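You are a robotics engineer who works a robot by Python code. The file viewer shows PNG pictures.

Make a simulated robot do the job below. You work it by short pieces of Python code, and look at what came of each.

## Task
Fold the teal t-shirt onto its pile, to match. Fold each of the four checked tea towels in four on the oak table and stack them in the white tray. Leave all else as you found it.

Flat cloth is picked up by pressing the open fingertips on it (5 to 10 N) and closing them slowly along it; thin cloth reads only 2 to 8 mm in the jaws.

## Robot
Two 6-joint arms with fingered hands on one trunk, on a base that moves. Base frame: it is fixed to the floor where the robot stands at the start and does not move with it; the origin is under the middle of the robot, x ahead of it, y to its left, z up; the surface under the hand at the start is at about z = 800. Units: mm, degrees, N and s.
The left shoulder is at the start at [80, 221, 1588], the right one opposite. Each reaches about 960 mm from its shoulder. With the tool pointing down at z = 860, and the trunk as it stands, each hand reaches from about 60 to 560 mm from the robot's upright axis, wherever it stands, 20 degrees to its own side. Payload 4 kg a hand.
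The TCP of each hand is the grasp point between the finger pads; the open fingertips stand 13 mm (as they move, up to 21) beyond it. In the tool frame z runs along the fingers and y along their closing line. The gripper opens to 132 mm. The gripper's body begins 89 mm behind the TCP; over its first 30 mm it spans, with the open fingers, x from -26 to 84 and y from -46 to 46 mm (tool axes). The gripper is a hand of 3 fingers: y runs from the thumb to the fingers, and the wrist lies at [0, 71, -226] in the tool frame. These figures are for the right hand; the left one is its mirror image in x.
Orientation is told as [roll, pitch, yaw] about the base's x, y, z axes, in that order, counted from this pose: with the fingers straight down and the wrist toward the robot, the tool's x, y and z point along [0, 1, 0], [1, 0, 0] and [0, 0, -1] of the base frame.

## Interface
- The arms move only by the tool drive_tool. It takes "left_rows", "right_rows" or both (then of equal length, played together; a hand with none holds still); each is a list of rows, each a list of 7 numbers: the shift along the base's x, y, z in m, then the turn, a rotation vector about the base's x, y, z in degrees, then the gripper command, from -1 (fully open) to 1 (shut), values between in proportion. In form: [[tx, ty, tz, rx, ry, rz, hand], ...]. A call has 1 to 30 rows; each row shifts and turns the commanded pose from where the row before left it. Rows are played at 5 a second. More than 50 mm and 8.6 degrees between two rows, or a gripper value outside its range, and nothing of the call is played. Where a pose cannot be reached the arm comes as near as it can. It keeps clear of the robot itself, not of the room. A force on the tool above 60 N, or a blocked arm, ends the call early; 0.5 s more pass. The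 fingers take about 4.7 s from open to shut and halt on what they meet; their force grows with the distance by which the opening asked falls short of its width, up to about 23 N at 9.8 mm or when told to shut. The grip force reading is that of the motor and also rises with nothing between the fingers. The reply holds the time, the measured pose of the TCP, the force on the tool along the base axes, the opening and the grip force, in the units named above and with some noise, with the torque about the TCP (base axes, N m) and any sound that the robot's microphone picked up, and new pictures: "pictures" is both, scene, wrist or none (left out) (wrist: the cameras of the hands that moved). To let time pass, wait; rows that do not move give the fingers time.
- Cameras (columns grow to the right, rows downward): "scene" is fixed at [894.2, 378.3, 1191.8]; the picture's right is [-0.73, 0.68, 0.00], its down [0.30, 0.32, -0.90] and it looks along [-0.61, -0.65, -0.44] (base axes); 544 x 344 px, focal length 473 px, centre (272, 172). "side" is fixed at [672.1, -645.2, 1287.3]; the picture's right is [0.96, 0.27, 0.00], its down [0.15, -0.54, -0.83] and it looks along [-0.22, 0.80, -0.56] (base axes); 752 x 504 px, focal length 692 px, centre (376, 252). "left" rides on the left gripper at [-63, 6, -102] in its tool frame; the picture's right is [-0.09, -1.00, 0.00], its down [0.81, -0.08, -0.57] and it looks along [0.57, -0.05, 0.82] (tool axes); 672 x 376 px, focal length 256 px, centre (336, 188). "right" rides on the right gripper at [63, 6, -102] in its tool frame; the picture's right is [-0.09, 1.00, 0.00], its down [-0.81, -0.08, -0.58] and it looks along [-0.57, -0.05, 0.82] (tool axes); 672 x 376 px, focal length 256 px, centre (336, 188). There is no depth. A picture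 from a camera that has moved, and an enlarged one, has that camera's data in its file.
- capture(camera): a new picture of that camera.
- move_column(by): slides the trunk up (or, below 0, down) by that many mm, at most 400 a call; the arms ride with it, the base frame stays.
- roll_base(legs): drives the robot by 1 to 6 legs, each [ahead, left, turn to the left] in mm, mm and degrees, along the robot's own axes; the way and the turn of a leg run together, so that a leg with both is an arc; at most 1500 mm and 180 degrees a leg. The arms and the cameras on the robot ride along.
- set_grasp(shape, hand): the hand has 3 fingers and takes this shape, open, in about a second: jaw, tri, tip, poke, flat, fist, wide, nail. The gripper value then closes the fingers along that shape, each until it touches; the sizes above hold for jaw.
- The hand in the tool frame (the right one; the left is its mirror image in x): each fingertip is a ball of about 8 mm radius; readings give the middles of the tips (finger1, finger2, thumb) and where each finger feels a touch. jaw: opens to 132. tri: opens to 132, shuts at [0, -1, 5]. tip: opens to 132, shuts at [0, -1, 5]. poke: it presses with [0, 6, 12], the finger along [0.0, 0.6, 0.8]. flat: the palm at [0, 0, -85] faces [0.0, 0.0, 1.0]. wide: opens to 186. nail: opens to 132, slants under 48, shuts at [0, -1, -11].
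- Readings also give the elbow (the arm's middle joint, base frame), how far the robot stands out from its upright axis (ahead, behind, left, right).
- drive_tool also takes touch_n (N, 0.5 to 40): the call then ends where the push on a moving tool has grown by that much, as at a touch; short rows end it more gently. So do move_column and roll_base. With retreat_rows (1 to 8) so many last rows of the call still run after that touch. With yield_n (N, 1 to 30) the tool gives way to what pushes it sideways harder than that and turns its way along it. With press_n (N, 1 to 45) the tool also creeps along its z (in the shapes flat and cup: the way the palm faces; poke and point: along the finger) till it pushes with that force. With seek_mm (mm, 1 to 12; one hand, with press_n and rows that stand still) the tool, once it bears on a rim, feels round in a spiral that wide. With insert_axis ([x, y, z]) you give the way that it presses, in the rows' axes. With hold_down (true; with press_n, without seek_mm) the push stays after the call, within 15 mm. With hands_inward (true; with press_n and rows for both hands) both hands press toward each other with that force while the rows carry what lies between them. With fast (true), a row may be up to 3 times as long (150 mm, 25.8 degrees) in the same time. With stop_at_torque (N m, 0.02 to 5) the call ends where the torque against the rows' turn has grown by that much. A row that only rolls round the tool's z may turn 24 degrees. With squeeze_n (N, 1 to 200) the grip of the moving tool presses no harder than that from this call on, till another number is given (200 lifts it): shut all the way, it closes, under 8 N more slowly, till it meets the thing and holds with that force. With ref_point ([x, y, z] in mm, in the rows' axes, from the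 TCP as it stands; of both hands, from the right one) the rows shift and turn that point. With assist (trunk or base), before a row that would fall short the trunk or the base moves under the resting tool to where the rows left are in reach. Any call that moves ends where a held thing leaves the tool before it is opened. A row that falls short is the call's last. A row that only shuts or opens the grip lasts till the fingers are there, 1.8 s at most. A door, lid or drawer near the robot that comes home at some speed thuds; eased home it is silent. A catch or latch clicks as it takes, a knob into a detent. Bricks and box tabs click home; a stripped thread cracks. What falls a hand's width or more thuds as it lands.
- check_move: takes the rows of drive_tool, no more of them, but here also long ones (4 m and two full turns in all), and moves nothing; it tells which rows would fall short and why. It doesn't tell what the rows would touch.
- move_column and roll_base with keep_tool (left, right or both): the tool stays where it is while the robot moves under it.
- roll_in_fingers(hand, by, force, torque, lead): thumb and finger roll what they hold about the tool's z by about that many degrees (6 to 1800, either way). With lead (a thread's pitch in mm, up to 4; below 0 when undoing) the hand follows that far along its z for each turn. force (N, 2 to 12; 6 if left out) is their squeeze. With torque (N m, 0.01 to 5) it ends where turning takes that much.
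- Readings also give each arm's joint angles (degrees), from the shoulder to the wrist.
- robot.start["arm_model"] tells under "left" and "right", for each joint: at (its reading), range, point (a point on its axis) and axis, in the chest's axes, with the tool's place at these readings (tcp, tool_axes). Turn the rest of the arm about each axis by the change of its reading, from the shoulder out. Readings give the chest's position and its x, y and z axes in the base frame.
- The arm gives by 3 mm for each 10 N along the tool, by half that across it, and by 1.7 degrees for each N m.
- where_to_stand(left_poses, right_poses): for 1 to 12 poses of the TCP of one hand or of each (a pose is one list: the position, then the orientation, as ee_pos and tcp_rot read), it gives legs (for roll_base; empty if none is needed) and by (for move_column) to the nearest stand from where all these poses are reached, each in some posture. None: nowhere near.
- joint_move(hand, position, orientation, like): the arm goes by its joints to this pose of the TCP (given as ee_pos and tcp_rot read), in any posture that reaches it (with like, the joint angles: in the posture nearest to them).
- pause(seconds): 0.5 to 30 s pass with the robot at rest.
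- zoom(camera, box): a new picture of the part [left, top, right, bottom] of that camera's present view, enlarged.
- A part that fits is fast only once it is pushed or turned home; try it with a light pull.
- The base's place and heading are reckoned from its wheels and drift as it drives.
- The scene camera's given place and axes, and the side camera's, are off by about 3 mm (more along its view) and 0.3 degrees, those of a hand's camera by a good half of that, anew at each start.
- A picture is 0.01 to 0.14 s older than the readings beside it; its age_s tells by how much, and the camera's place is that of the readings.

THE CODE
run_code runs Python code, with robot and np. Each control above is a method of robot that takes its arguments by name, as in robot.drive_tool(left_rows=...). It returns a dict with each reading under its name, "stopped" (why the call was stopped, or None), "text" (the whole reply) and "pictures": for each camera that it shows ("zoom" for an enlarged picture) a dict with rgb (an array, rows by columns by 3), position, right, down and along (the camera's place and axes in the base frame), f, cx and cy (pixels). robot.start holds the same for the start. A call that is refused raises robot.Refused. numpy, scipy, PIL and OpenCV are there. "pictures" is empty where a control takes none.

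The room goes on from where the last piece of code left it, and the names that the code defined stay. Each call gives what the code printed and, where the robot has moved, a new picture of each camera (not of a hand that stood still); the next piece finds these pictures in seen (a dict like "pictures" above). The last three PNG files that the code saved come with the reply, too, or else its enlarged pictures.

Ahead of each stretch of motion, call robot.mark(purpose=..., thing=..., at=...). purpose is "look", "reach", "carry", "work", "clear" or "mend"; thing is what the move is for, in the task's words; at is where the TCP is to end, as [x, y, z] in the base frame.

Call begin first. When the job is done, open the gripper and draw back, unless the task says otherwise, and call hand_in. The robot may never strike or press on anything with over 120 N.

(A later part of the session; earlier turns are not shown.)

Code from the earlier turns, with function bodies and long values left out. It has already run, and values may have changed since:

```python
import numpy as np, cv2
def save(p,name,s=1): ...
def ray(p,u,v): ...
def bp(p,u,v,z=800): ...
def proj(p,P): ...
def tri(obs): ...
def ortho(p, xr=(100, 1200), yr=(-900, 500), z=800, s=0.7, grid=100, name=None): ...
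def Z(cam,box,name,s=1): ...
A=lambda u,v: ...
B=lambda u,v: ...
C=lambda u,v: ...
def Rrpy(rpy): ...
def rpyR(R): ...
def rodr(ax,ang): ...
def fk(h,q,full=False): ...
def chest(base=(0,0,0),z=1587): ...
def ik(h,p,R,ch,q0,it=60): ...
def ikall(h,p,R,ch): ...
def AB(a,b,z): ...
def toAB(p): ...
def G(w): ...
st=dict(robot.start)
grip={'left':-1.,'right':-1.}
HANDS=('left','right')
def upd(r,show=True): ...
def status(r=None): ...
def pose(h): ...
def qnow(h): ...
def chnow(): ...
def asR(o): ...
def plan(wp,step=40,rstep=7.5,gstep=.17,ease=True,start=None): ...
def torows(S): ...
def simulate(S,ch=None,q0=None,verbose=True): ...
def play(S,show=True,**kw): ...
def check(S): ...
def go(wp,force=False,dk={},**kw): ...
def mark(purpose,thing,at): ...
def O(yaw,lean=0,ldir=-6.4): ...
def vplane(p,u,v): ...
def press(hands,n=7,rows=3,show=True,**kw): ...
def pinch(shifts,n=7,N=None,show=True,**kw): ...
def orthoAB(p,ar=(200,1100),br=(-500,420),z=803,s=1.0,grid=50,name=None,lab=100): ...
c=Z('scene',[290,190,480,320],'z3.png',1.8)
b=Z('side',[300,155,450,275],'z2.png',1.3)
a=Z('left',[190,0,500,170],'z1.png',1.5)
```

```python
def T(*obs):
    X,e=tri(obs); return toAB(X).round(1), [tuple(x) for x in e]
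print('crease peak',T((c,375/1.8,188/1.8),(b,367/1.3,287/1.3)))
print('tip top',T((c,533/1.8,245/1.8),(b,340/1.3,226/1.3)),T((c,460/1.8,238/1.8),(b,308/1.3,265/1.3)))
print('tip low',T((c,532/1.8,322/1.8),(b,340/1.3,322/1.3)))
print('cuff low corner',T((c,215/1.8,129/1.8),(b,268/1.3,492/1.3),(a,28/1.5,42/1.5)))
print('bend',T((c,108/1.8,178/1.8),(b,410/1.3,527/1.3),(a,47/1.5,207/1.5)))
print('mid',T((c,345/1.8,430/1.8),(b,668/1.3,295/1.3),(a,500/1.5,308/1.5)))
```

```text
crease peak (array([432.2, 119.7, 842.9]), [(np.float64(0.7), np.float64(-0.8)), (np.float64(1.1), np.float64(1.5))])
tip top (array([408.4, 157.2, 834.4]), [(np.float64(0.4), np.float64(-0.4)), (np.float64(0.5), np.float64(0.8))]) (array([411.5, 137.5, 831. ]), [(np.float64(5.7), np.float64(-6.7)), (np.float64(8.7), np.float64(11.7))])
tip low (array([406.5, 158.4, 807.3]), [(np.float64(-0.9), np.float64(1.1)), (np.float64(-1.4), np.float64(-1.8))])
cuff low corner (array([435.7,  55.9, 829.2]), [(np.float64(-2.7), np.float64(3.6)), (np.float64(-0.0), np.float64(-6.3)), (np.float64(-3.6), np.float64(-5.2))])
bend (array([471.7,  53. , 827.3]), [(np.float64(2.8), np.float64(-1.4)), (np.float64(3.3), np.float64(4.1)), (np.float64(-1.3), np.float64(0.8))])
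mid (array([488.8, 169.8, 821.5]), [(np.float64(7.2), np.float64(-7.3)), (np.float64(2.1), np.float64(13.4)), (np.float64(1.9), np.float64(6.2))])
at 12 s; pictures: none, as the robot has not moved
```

```python
mark('mend','teal t-shirt',AB(418,142,826))
r=go({'left':[(AB(455,152,935),None,G(40)),(AB(418,142,885),None,G(84))],
    'right':[(AB(545,-295,858),None,None),(AB(577,-294,828),None,None)]},gstep=.09)
ch=chest((240,-60,0),1587)
for h in HANDS:
    q=qnow(h)
    for s in np.linspace(0,1,6): q,e=ik(h,*pose(h),chest((240*s,-60*s,0),1587),q)
    print(h,q,e)
```

```text
left n 16 maxerr 0.1@15 qmin [ -30.    5.   74.  -38. -100.  -75.] qmax [-24.  12.  79. -36. -95. -64.] dq 1 elbow z 1217
right n 16 maxerr 0.2@7 qmin [  8.   4.  29. -46. -79. -83.] qmax [  8.  28.  73. -41. -64. -68.] dq 4 elbow z 1216
t 16.1 stopped None base [0.2, -0.4, -0.2] chest [3.8, -0.8, 1587.4]
  left [430.9, 94.7, 885.2] [0.1, 0.0, -96.2] F [0.0, -0.3, 0.8] w 82.4 gf 0.1 q [-30.   4.  75. -36. -96. -64.]
  right [540.5, -356.0, 827.5] [0.0, 0.2, 83.8] F [-0.8, 0.1, 0.5] w 4.9 gf 22.6 q [  8.  26.  31. -45. -65. -69.]
    left joints allow a turn about the tool's z of [100.0, -60.0]
    right joints allow a turn about the tool's z of [10.0, -70.0]
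left [ -53.4  -28.9  103.   -26.8 -104.1  -42.4] 0.17158064834918563
right [  1.2 -17.2  84.8 -41.4 -76.3 -71.6] 0.03000401861517786
at 16 s; pictures: scene, right, left, side
```

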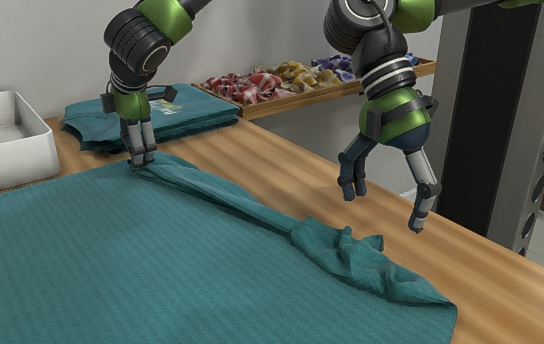

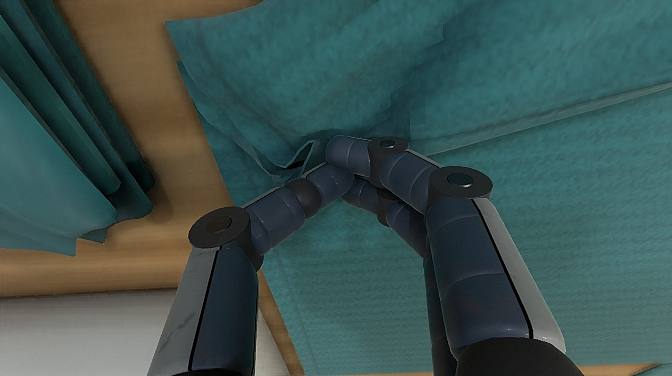

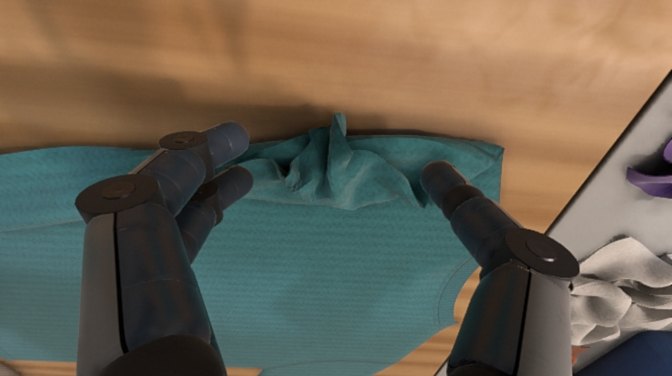

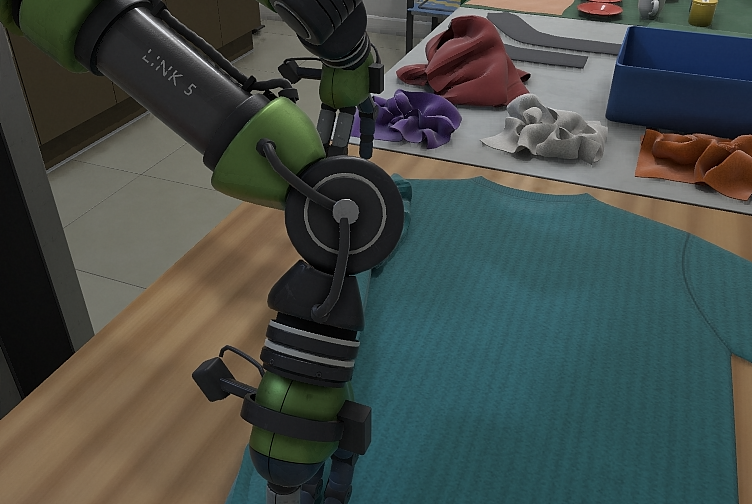

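```python
mark('reach','teal t-shirt',AB(418,142,885))
r=upd(robot.roll_base(legs=[[250,-50,-8]],keep_tool='both')); print(r['text'])
```

```text
t 22.0 stopped None base [254.5, -66.8, -8.1] chest [251.0, -67.7, 1587.4]
  left [435.5, 93.9, 884.9] [0.1, 0.0, -96.5] F [0.0, -0.1, 0.4] w 82.4 gf 0.1 q [ -52.  -34.  106.  -23. -104.  -35.]
  right [544.0, -357.3, 828.5] [0.0, 0.3, 83.8] F [-0.3, 0.5, 0.0] w 4.7 gf 22.8 q [-11. -14.  82. -40. -79. -69.]
t: 22.0
left_ee_pos: [435.5, 93.9, 884.9]
left_tcp_rot: [0.1, 0.0, -96.5]
left_force: [0.0, -0.1, 0.4]
left_moment: [0.01, 0.01, -0.01]
left_gripper_width: 82.4
left_grasp_force: 0.1
left_shape: jaw
left_fingertips: [[-12.2, 50.1, 4.9], [11.6, 50.1, 5.0], [0.2, -50.7, 3.8]]
left_joint angles: [-52.2, -34.1, 0.0, 105.5, -23.1, -104.2, -35.2]
left_elbow: [272.0, 295.0, 1256.0]
right_ee_pos: [544.0, -357.3, 828.5]
right_tcp_rot: [0.0, 0.3, 83.8]
right_force: [-0.3, 0.5, 0.0]
right_moment: [-0.04, -0.04, 0.01]
right_gripper_width: 4.7
right_grasp_force: 22.8
right_shape: jaw
right_fingertips: [[11.9, 3.6, 1.2], [-11.8, 6.5, 4.6], [0.1, -1.4, -1.5]]
right_joint angles: [-10.8, -13.6, 0.0, 82.1, -40.5, -79.4, -69.3]
right_elbow: [247.0, -301.0, 1214.0]
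trunk travel left (down, up): [-840.0, 0.0]
robot x, y, heading: [254.5, -66.8, -8.1]
stands out: [380.0, 290.0, 440.0, 300.0]
chest position: [251.0, -67.7, 1587.4]
chest axes: [[0.99, -0.1412, -0.0004], [0.1412, 0.99, -0.0004], [0.0004, 0.0004, 1.0]]
at 22 s; pictures: scene, right, left, side
```

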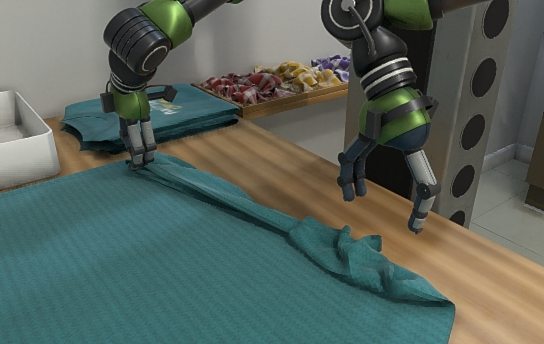

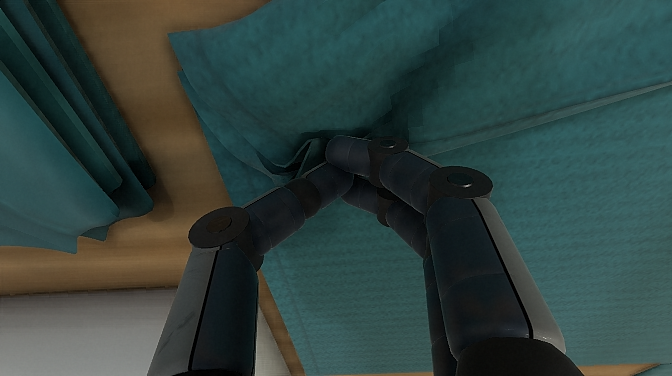

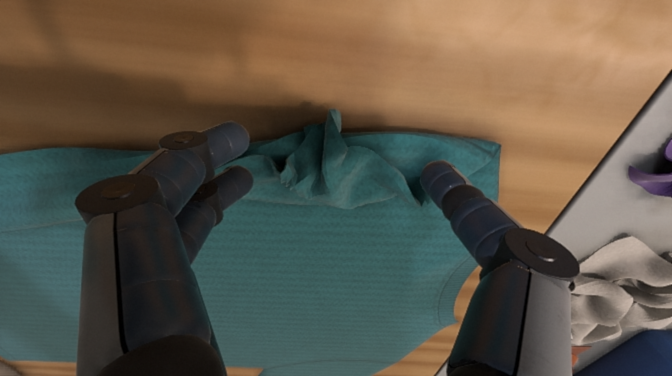

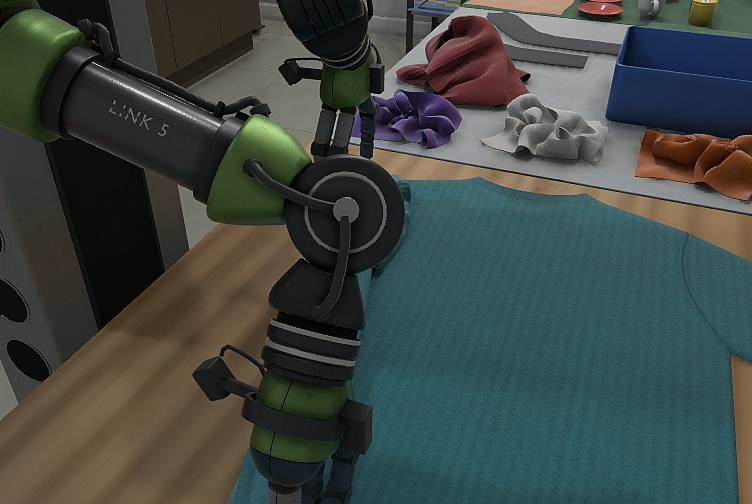

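```python
np.set_printoptions(legacy='1.25')
a=Z('left',[240,90,450,208],'z1.png',1.5); c=Z('scene',[280,200,440,301],'z3.png',1.8)
print('pile collar', proj(seen['right'],[567.8,-536.1,821.8])[0],proj(seen['right'],[576.4,-539.6,801.8])[0], 'table edge',toAB(bp(seen['left'],600,150,802)),toAB(bp(seen['left'],671,70,802)))
d=Z('right',[0,150,220,274],'z2.png',1.5)
```

```text
pile collar [ 64.6 248.4] [ 94.5 235.5] table edge [433.1 355.4 802. ] [373.2 362.2 802. ]
at 22 s; pictures: z1.png, z3.png, z2.png
```

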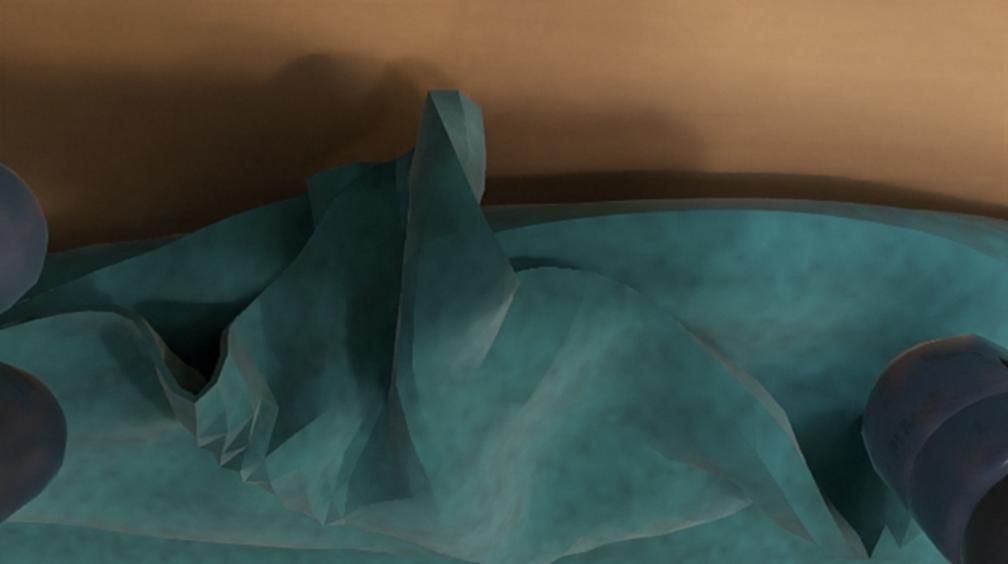

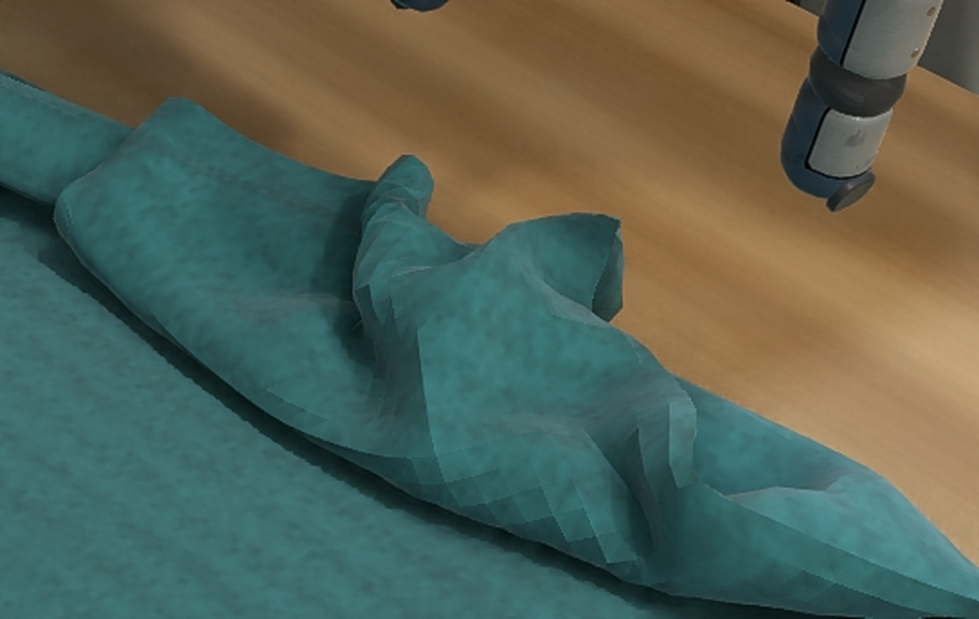

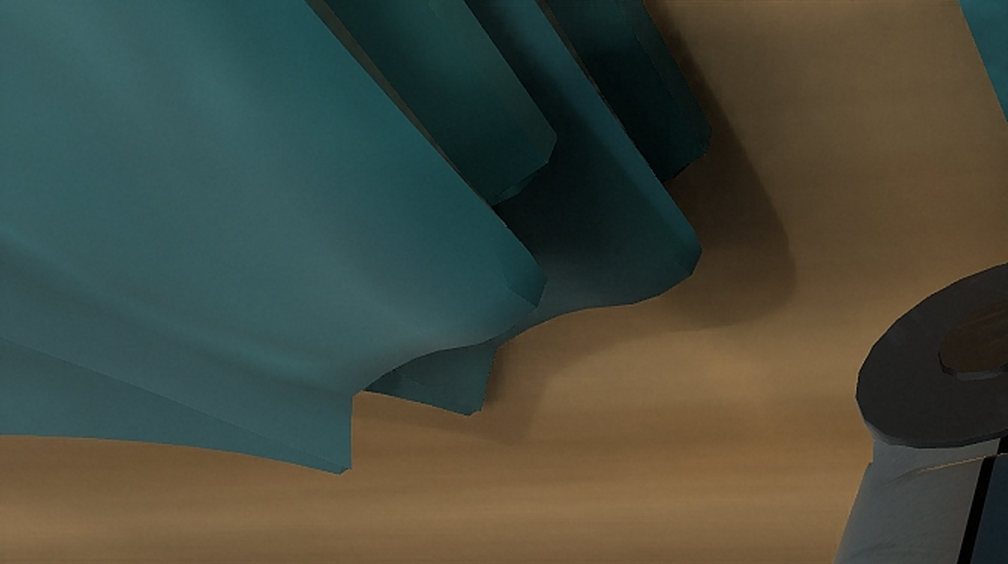

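```python
print('tip',T((a,432/1.5,92/1.5),(c,617/1.8,217/1.8)),'peak',T((a,198/1.5,402/1.5),(c,408/1.8,157/1.8)),'edge',T((a,517/1.5,280/1.5),(c,545/1.8,283/1.8)))
print('crease',toAB(bp(a,600/1.5,205/1.5,808)))
mark('mend','teal t-shirt',AB(420,140,826))
r=go({'left':[(AB(420,141,826),None,None)]},step=22)
```

```text
tip (array([410.4, 137.1, 833.3]), [(-3.7, 2.0), (2.0, 0.6)]) peak (array([449.1, 109.5, 849.5]), [(-2.7, 1.5), (1.4, 0.8)]) edge (array([438.7, 147.6, 831.9]), [(-20.6, 11.3), (12.5, 4.5)])
crease [433.5 165.2 808. ]
left n 4 maxerr 0.2@4 qmin [ -52.  -34.   92.  -24. -104.  -36.] qmax [-51. -30. 105. -22. -96. -32.] dq 4 elbow z 1242
t 23.6 stopped None base [254.4, -66.8, -8.1] chest [251.1, -68.0, 1587.4]
  left [433.4, 93.2, 826.1] [0.1, 0.0, -96.5] F [-0.1, 0.0, 0.8] w 82.4 gf 0.0 q [-53. -30.  92. -22. -96. -31.]
  right [544.1, -357.4, 828.3] [0.1, 0.3, 83.7] F [0.2, 0.5, -0.3] w 4.7 gf 22.4 q [-11. -14.  82. -40. -79. -69.]
    left joints allow a turn about the tool's z of [100.0, -150.0]
at 24 s; pictures: scene, left, side
```

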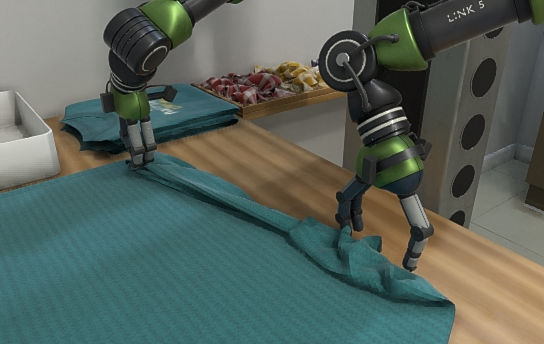

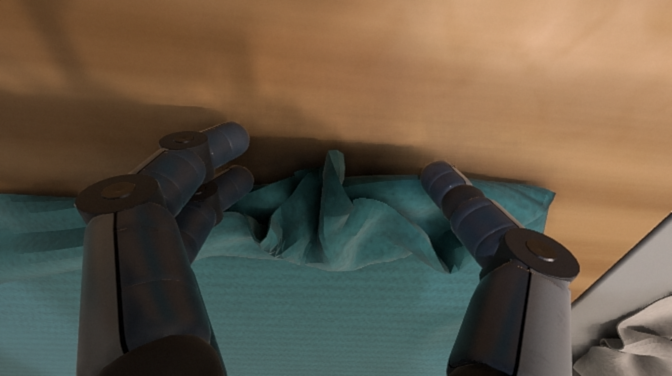

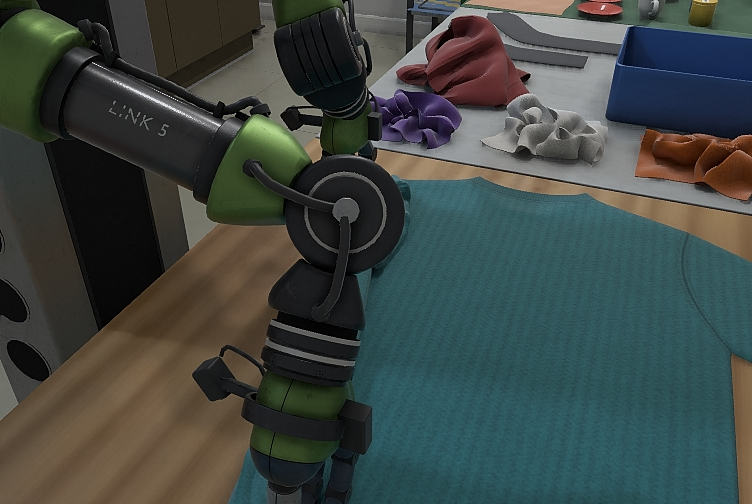

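```python
def close(shifts,sq=None,show=True,to=1.,**kw):
    N=int(np.ceil(max((to-grip[h])*66 for h in shifts)/5.5)); rows={}
    for h,s in shifts.items():
        s=np.array(s,float)/1000/N
        rows[h+'_rows']=[list(map(float,s))+[0,0,0,float(grip[h]+(to-grip[h])*(i+1)/N)] for i in range(N)]+[[0,0,0,0,0,0,to]]*2
    if sq: kw['squeeze_n']=sq
    r=robot.drive_tool(**rows,**kw)
    for h in shifts: grip[h]=to
    upd(r,show)
    if show:
        for h in shifts: print('  tips',h,st[h+'_fingertips'])
    return r
r=close({'left':AB(1,-3,-6)},sq=12)
a=Z('left',[240,90,450,208],'z1.png',1.5); c=Z('scene',[290,190,450,291],'z3.png',1.8)
```

```text
t 26.2 stopped stopped in row 7 (left hand): the held thing left the tool; the commanded pose is now the measured one base [254.4, -66.8, -8.1] chest [251.2, -68.1, 1587.4]
  left [434.1, 90.6, 823.2] [0.1, 0.0, -96.5] F [-0.2, -0.1, 0.3] w 44.8 gf 0.0 q [-53. -29.  92. -22. -96. -31.]
  right [544.1, -357.4, 828.3] [0.1, 0.3, 83.7] F [-0.2, 0.2, -0.1] w 4.7 gf 22.7 q [-11. -14.  82. -40. -79. -69.]
    left joints allow a turn about the tool's z of [110.0, -150.0]
    stopped in row 7 (left hand) the held thing left the tool; the commanded pose is now the measured one
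  tips left [[-11.8, 31.3, 4.9], [11.9, 31.2, 4.7], [-0.2, -32.3, 5.9]]
at 26 s; pictures: scene, left, side, z1.png, z3.png
```

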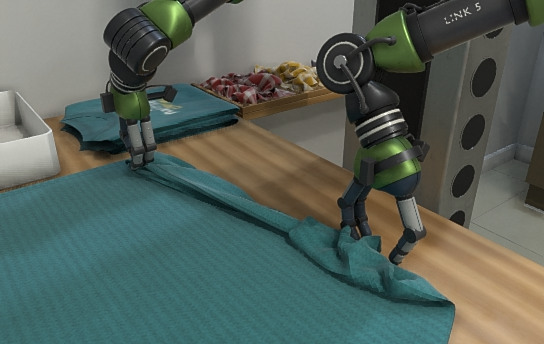

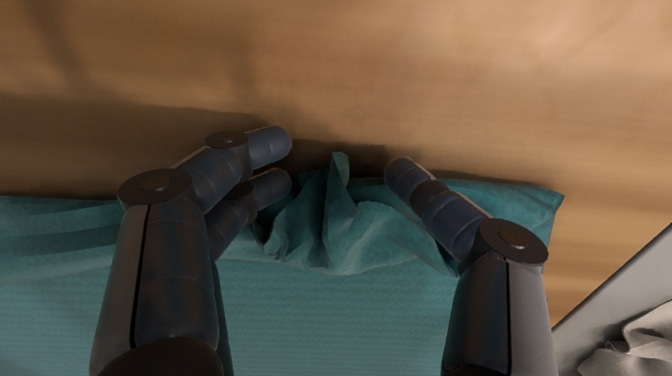

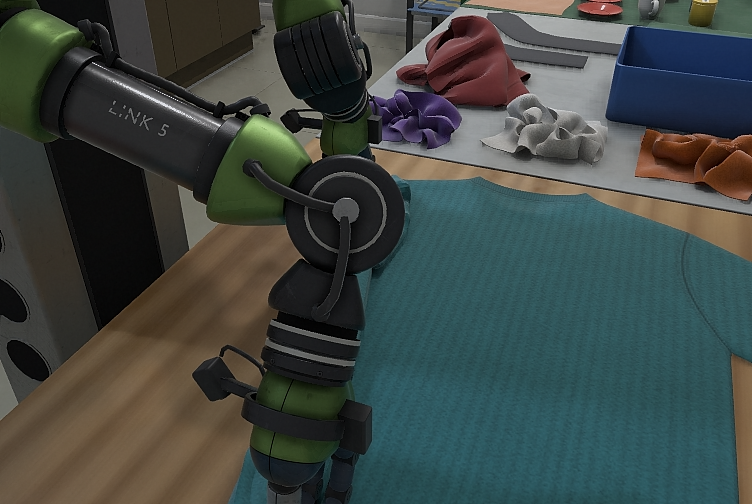

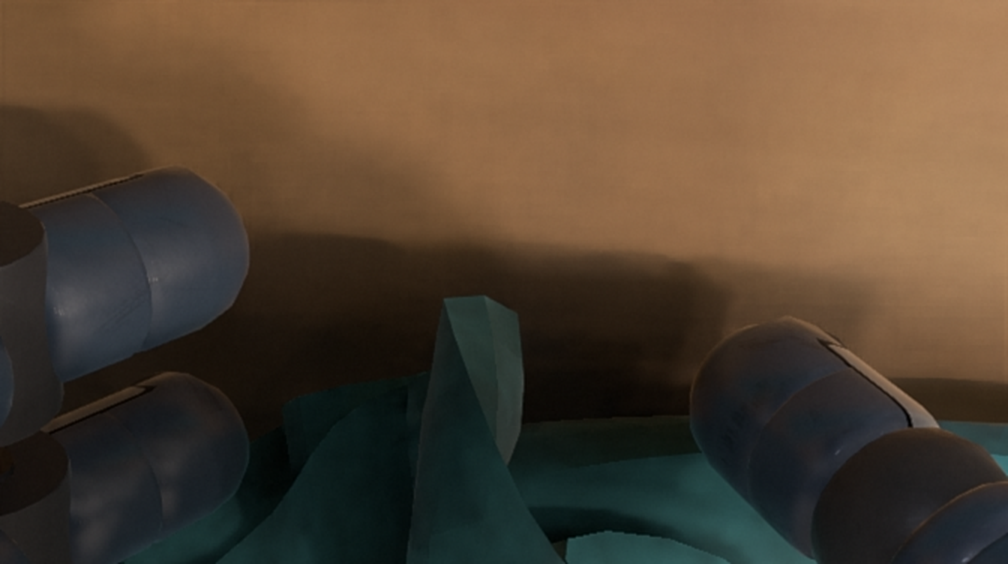

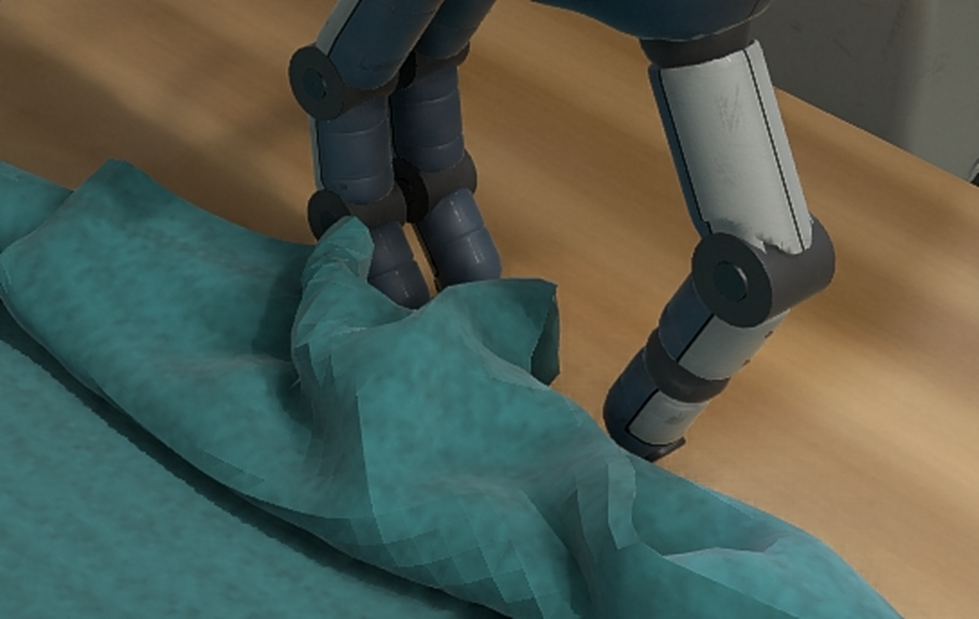

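```python
def close(shifts,sq=None,show=True,to=1.,press_n=None,rate=5.5,hold=2):
    """close to `to`; goes on after a spurious 'left the tool' stop while still open"""
    shifts={h:np.array(s,float) for h,s in shifts.items()}; g0={h:grip[h] for h in shifts}
    for k in range(5):
        N=max(1,int(np.ceil(max(abs(to-grip[h])*66 for h in shifts)/rate))); rows={};kw={}
        for h,s in shifts.items():
            s=s*((to-grip[h])/(to-g0[h]) if abs(to-g0[h])>1e-6 else 0)/1000/N
            rows[h+'_rows']=[list(map(float,s))+[0,0,0,float(grip[h]+(to-grip[h])*(i+1)/N)] for i in range(N)]+[[0,0,0,0,0,0,to]]*hold
        if sq: kw['squeeze_n']=sq
        if press_n: kw['press_n']=press_n
        r=robot.drive_tool(**rows,**kw); upd(r,False)
        if r['stopped'] and 'left the tool' in r['stopped']:
            print('  (stop while closing)',[st[h+'_gripper_width'] for h in shifts])
            for h in shifts: grip[h]=G(st[h+'_gripper_width']) if st[h+'_grasp_force']<4 or st[h+'_gripper_width']>15 else to
            continue
        for h in shifts: grip[h]=to
        break
    if show:
        status(r)
        for h in shifts: print('  tips',h,st[h+'_fingertips'])
    return r
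grip['left']=G(44.8)
r=close({'left':AB(5,1,-2)},sq=12)
a=Z('left',[240,90,450,208],'z1.png',1.5); c=Z('scene',[290,190,450,291],'z3.png',1.8)
```

```text
t 29.4 stopped None base [254.4, -66.8, -8.1] chest [251.1, -68.1, 1587.4]
  left [439.2, 90.7, 821.5] [0.1, 0.0, -96.5] F [-0.7, -0.6, 0.0] w 7.0 gf 11.6 q [-51. -29.  91. -23. -96. -32.]
  right [544.1, -357.5, 828.3] [0.1, 0.3, 83.7] F [-0.1, 0.5, 0.1] w 4.7 gf 22.8 q [-11. -14.  82. -40. -79. -69.]
    left_mean force [-0.75, -0.44, -0.14]
    right_mean force [0.03, 0.33, -0.1]
    left joints allow a turn about the tool's z of [100.0, -160.0]
  tips left [[-12.6, 4.9, 1.9], [11.7, 8.4, 4.0], [0.1, -4.6, -0.6]]
at 29 s; pictures: scene, left, side, z1.png, z3.png
```

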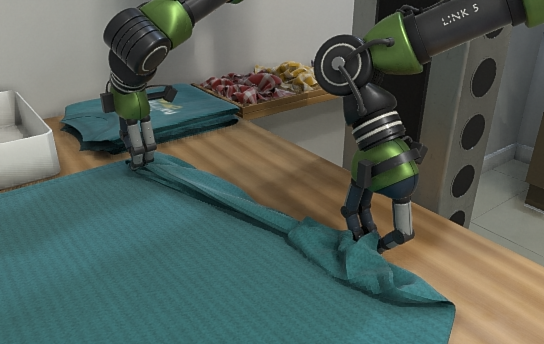

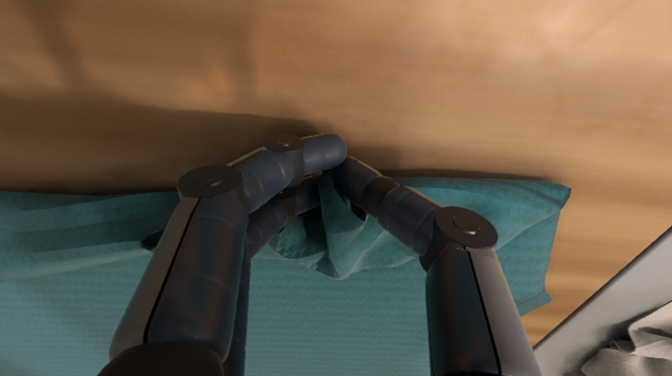

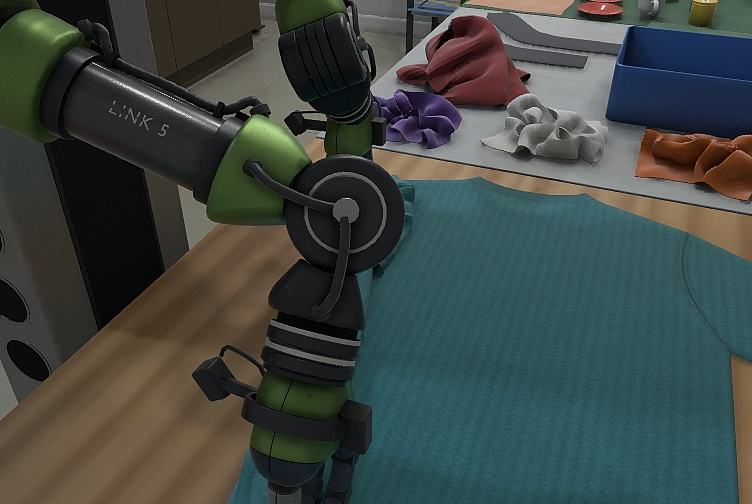

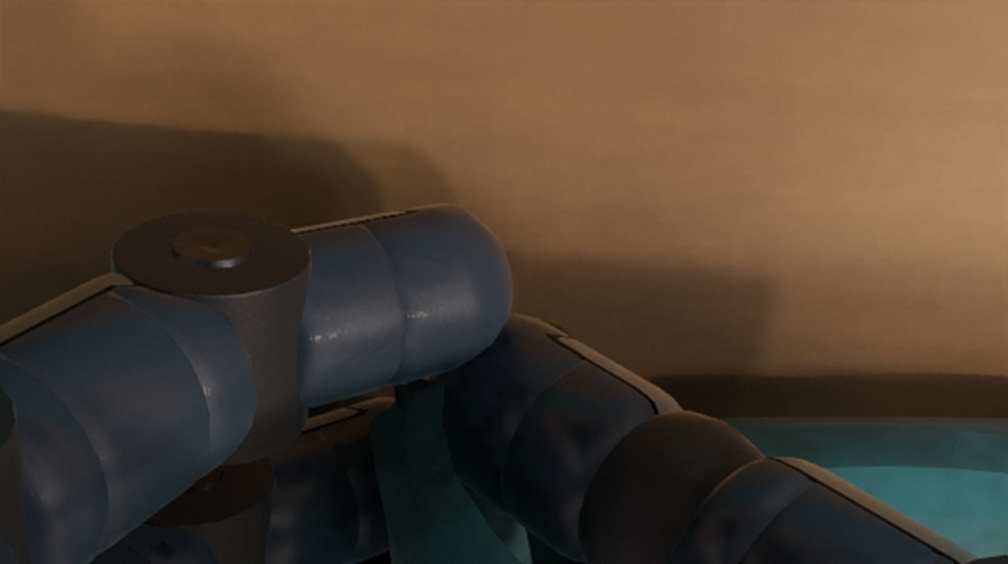

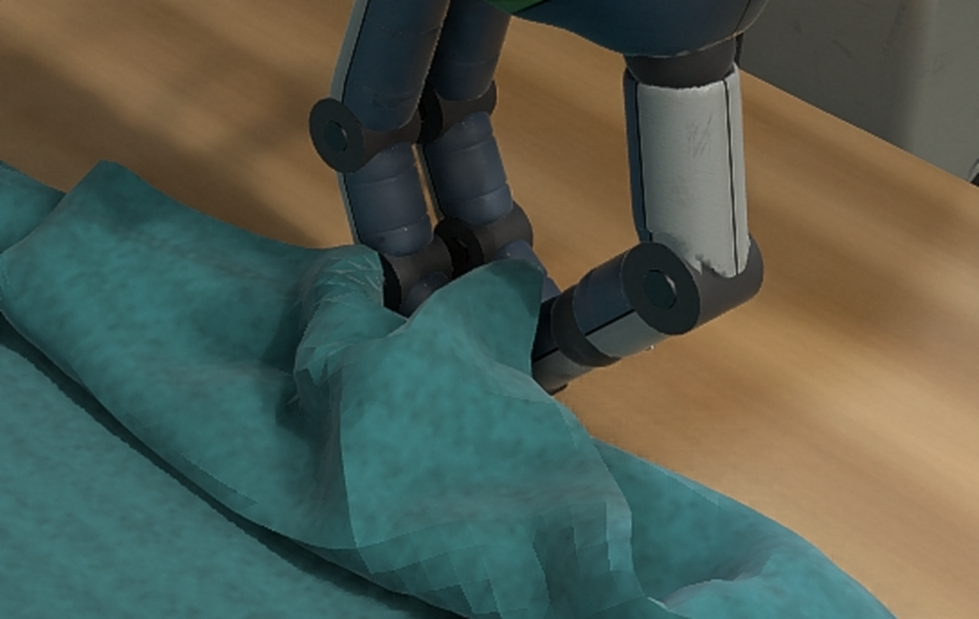

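```python
mark('work','teal t-shirt',AB(700,165,835))
r=go({'left':[(AB(470,145,870),None,None),(AB(560,155,900),None,None),(AB(650,162,870),None,None),(AB(690,165,842),None,None)]},step=24)
print(st['left_fingertips'])
```

```text
left n 14 maxerr 0.0@0 qmin [-51. -29.  70. -39. -98. -70.] qmax [-12.   1. 102. -23. -84. -33.] dq 6 elbow z 1211
t 32.7 stopped None base [254.4, -66.8, -8.1] chest [252.6, -68.8, 1587.4]
  left [704.2, 86.7, 841.8] [0.0, 0.0, -96.5] F [-1.0, -0.3, 0.5] w 6.7 gf 11.7 q [-12.   1.  71. -39. -84. -68.]
  right [544.5, -357.8, 828.1] [0.1, 0.3, 83.7] F [0.0, 0.3, 0.0] w 4.7 gf 22.9 q [-11. -14.  82. -40. -79. -69.]
    left joints allow a turn about the tool's z of [80.0, -260.0]
[[-12.6, 4.9, 1.9], [11.7, 8.4, 4.0], [0.1, -4.6, -0.6]]
at 33 s; pictures: scene, left, side
```

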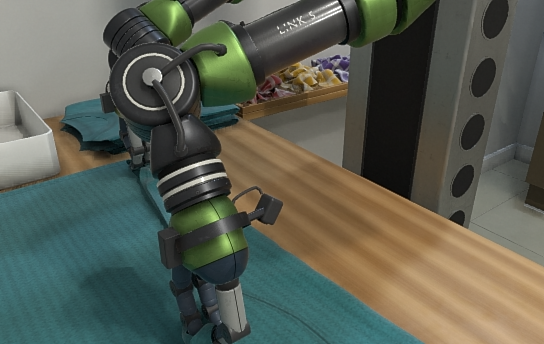

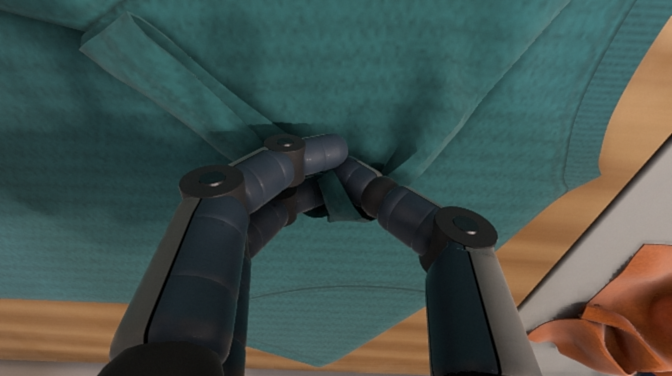

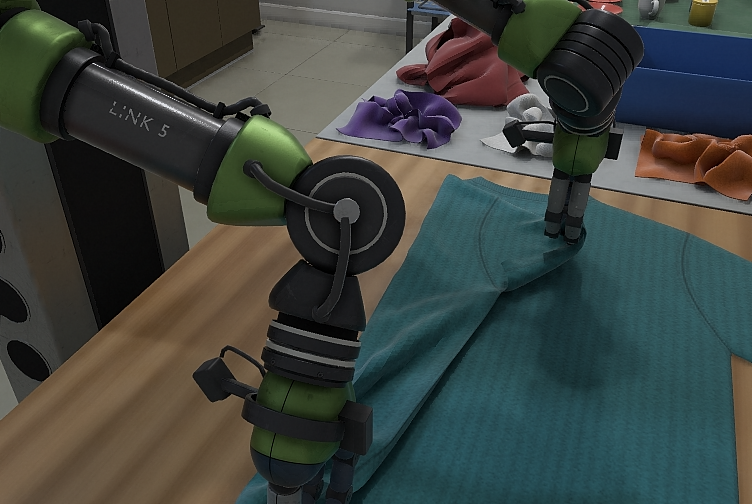

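```python
orthoAB(seen['side'],z=808,name='o1.png',ar=(300,950),s=1.1);orthoAB(seen['scene'],z=808,name='o2.png',ar=(300,950),s=1.1)
orthoAB(robot.capture(camera='right')['pictures']['right'],z=808,name='o3.png',ar=(400,950),br=(-500,100),s=1.3)
```

```text
at 33 s; pictures: o1.png, o2.png, o3.png
```

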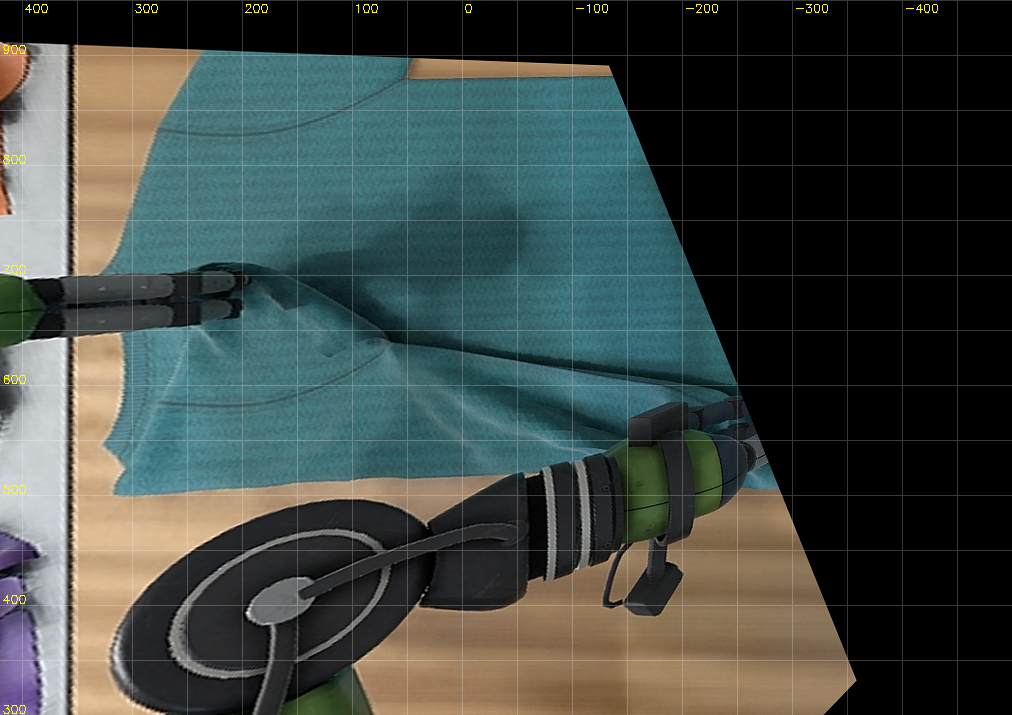

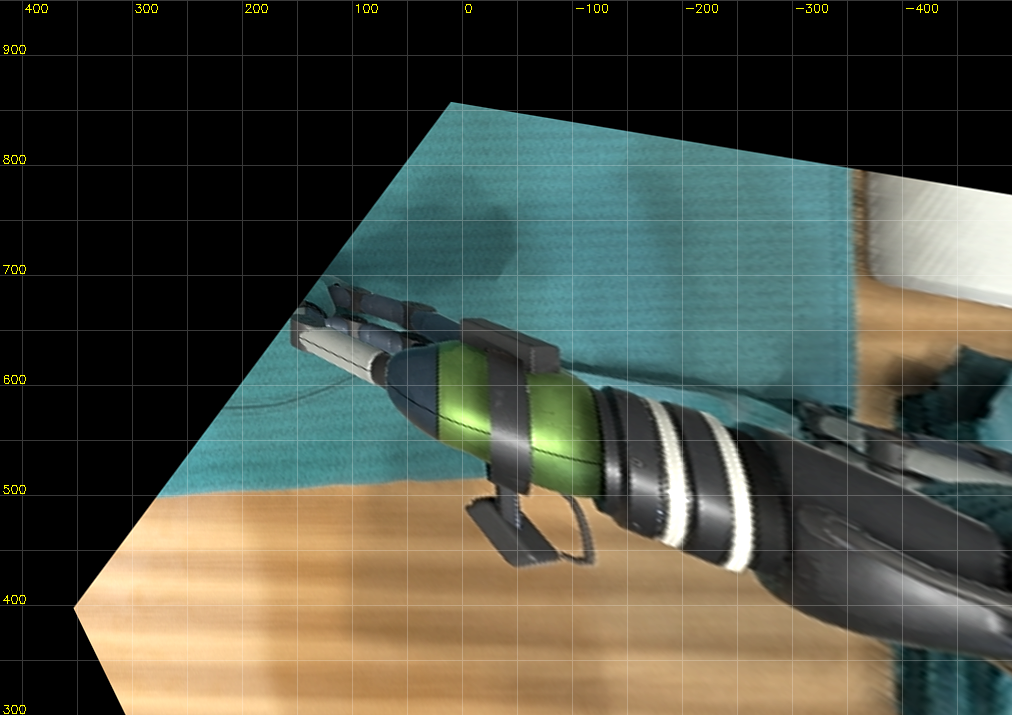

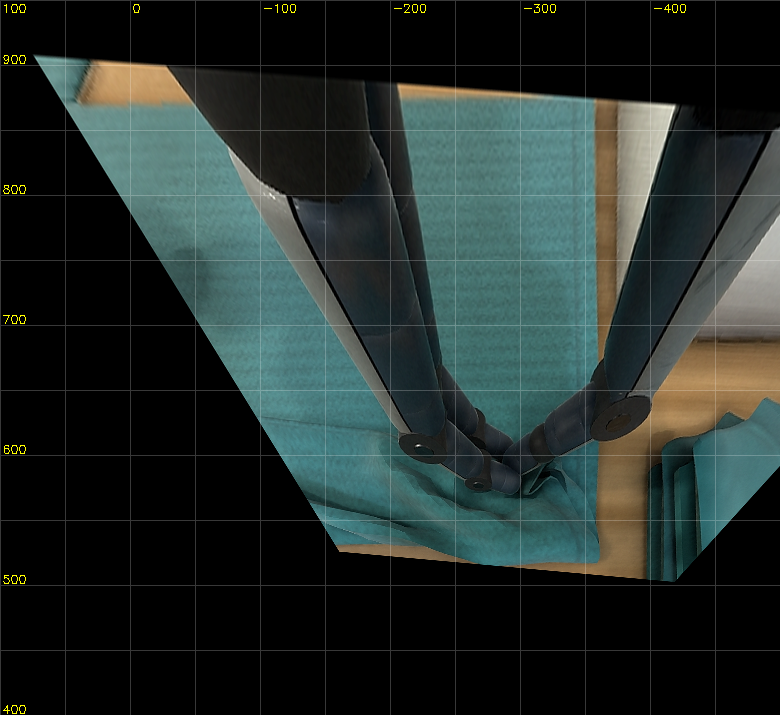

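```python
mark('work','teal t-shirt',AB(652,162,826))
r=go({'left':[(AB(655,163,872),None,None),(AB(648,162,850),None,None),(AB(652,162,826),None,None)],
      'right':[(AB(558,-296,848),None,None),(AB(555,-297,838),None,None),(AB(557,-298,826),None,None)]},step=14)
orthoAB(seen['side'],z=808,name='o1.png',ar=(300,950),s=1.1)
```

```text
left n 8 maxerr 0.2@3 qmin [-14.  -6.  70. -39. -90. -70.] qmax [-12.   1.  83. -38. -83. -65.] dq 5 elbow z 1211
right n 8 maxerr 0.2@2 qmin [-11. -18.  82. -41. -82. -71.] qmax [-11. -13.  89. -40. -79. -69.] dq 3 elbow z 1214
t 35.6 stopped None base [254.4, -66.8, -8.1] chest [252.0, -68.6, 1587.4]
  left [666.6, 88.6, 825.9] [0.1, 0.0, -96.5] F [-0.2, 0.0, 0.2] w 6.7 gf 12.2 q [-14.  -4.  72. -39. -83. -65.]
  right [520.4, -357.8, 826.0] [0.1, 0.3, 83.8] F [-0.4, 0.6, 0.8] w 4.7 gf 22.8 q [-11. -17.  84. -41. -79. -68.]
    left joints allow a turn about the tool's z of [80.0, -260.0]
    right joints allow a turn about the tool's z of [260.0, -70.0]
at 36 s; pictures: scene, right, left, side, o1.png
```

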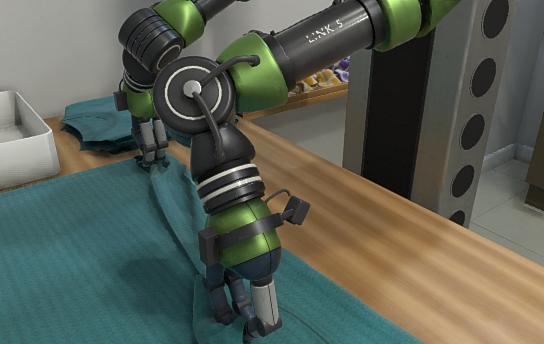

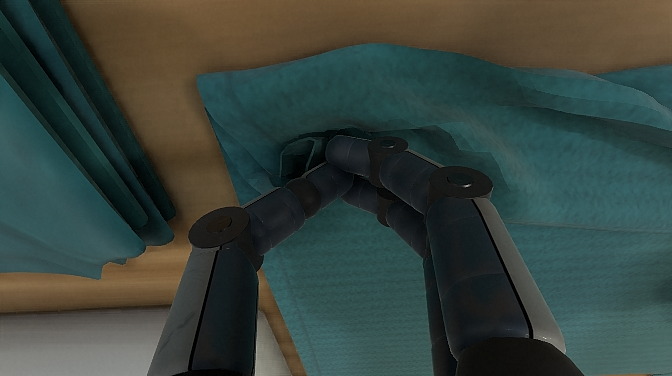

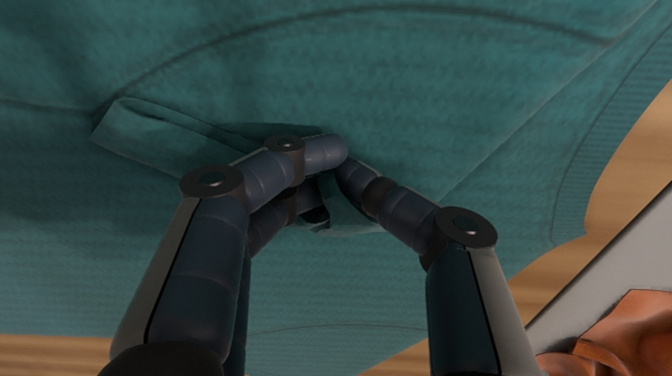

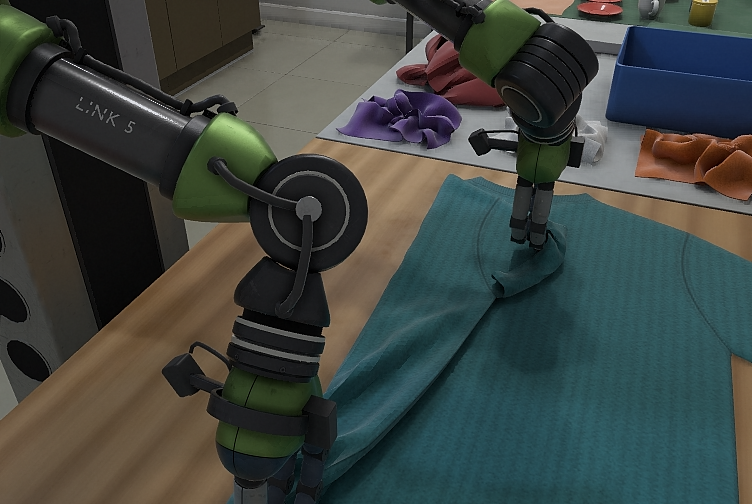

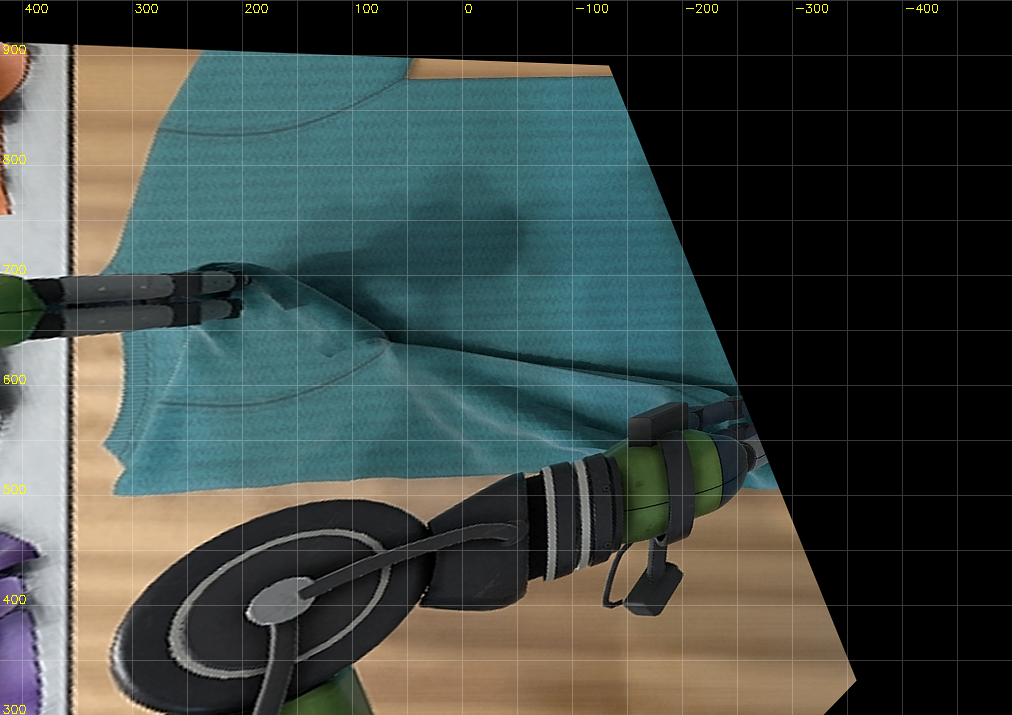

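```python
def cap(c): return robot.capture(camera=c)['pictures'][c]
orthoAB(cap('side'),z=808,name='o1.png',ar=(400,950),s=1.1)
orthoAB(cap('right'),z=808,name='o3.png',ar=(400,750),br=(-450,0),s=2)
```

```text
at 36 s; pictures: o1.png, o3.png
```

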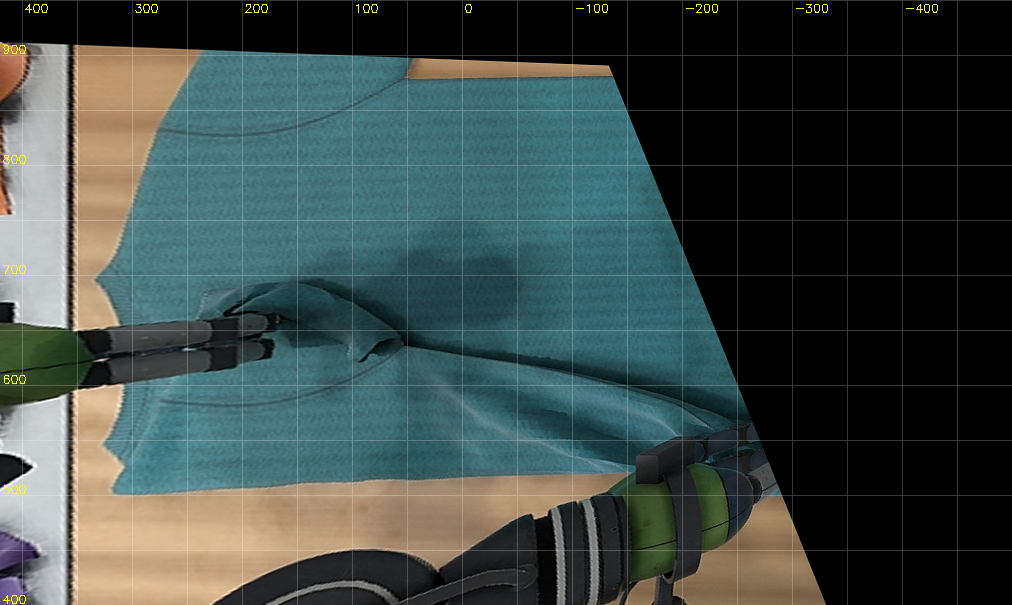

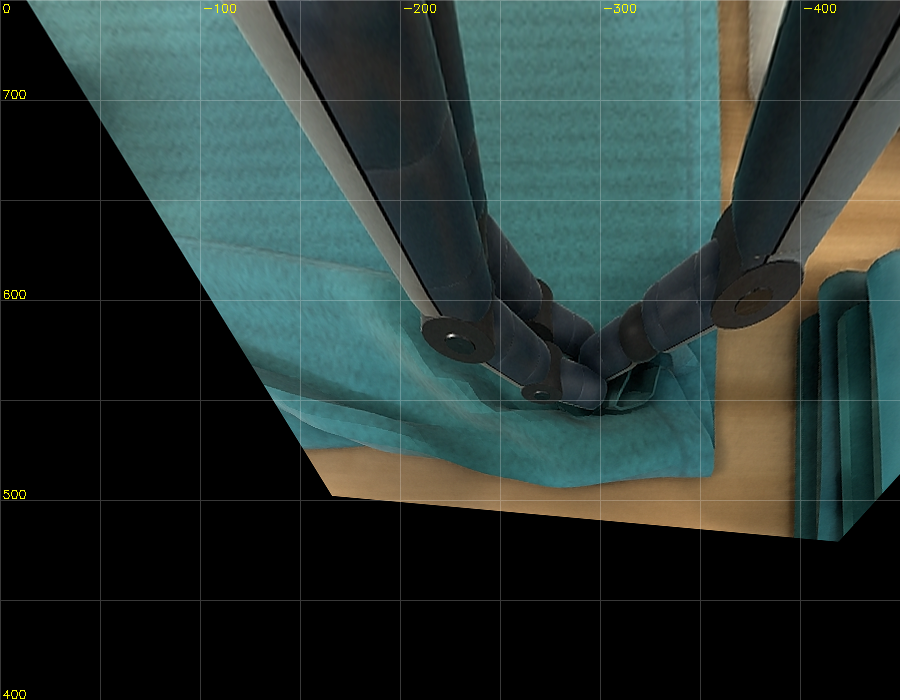

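```python
mark('clear','teal t-shirt',AB(700,162,890))
r=go({'left':[(AB(682,163,826),None,None),(AB(690,163,826),None,G(45)),(AB(705,163,850),None,G(75)),(AB(720,163,900),None,G(90))],
      'right':[(AB(574,-298,825),None,None),(AB(580,-308,824),None,G(45)),(AB(595,-308,850),None,G(75)),(AB(615,-300,900),None,G(90))]},step=22,gstep=.085)
orthoAB(cap('side'),z=808,name='o1.png',ar=(400,950),s=1.1)
```

```text
left n 19 maxerr 0.1@16 qmin [-14.  -3.  65. -39. -91. -75.] qmax [-11.   3.  78. -39. -82. -65.] dq 4 elbow z 1211
right n 19 maxerr 0.1@2 qmin [-11. -16.  81. -41. -88. -80.] qmax [ -7. -12.  94. -40. -77. -69.] dq 4 elbow z 1213
t 39.8 stopped None base [254.4, -66.8, -8.1] chest [252.6, -68.8, 1587.4]
  left [732.9, 82.2, 899.3] [0.1, 0.0, -96.5] F [-0.5, -0.3, -0.1] w 89.5 gf 0.1 q [-11.   2.  79. -39. -91. -75.]
  right [577.9, -367.5, 899.5] [0.1, 0.3, 83.8] F [-0.3, 0.1, -0.4] w 89.5 gf 0.1 q [ -9. -13.  94. -40. -88. -79.]
    left joints allow a turn about the tool's z of [80.0, -50.0]
    right joints allow a turn about the tool's z of [50.0, -70.0]
at 40 s; pictures: scene, right, left, side, o1.png
```

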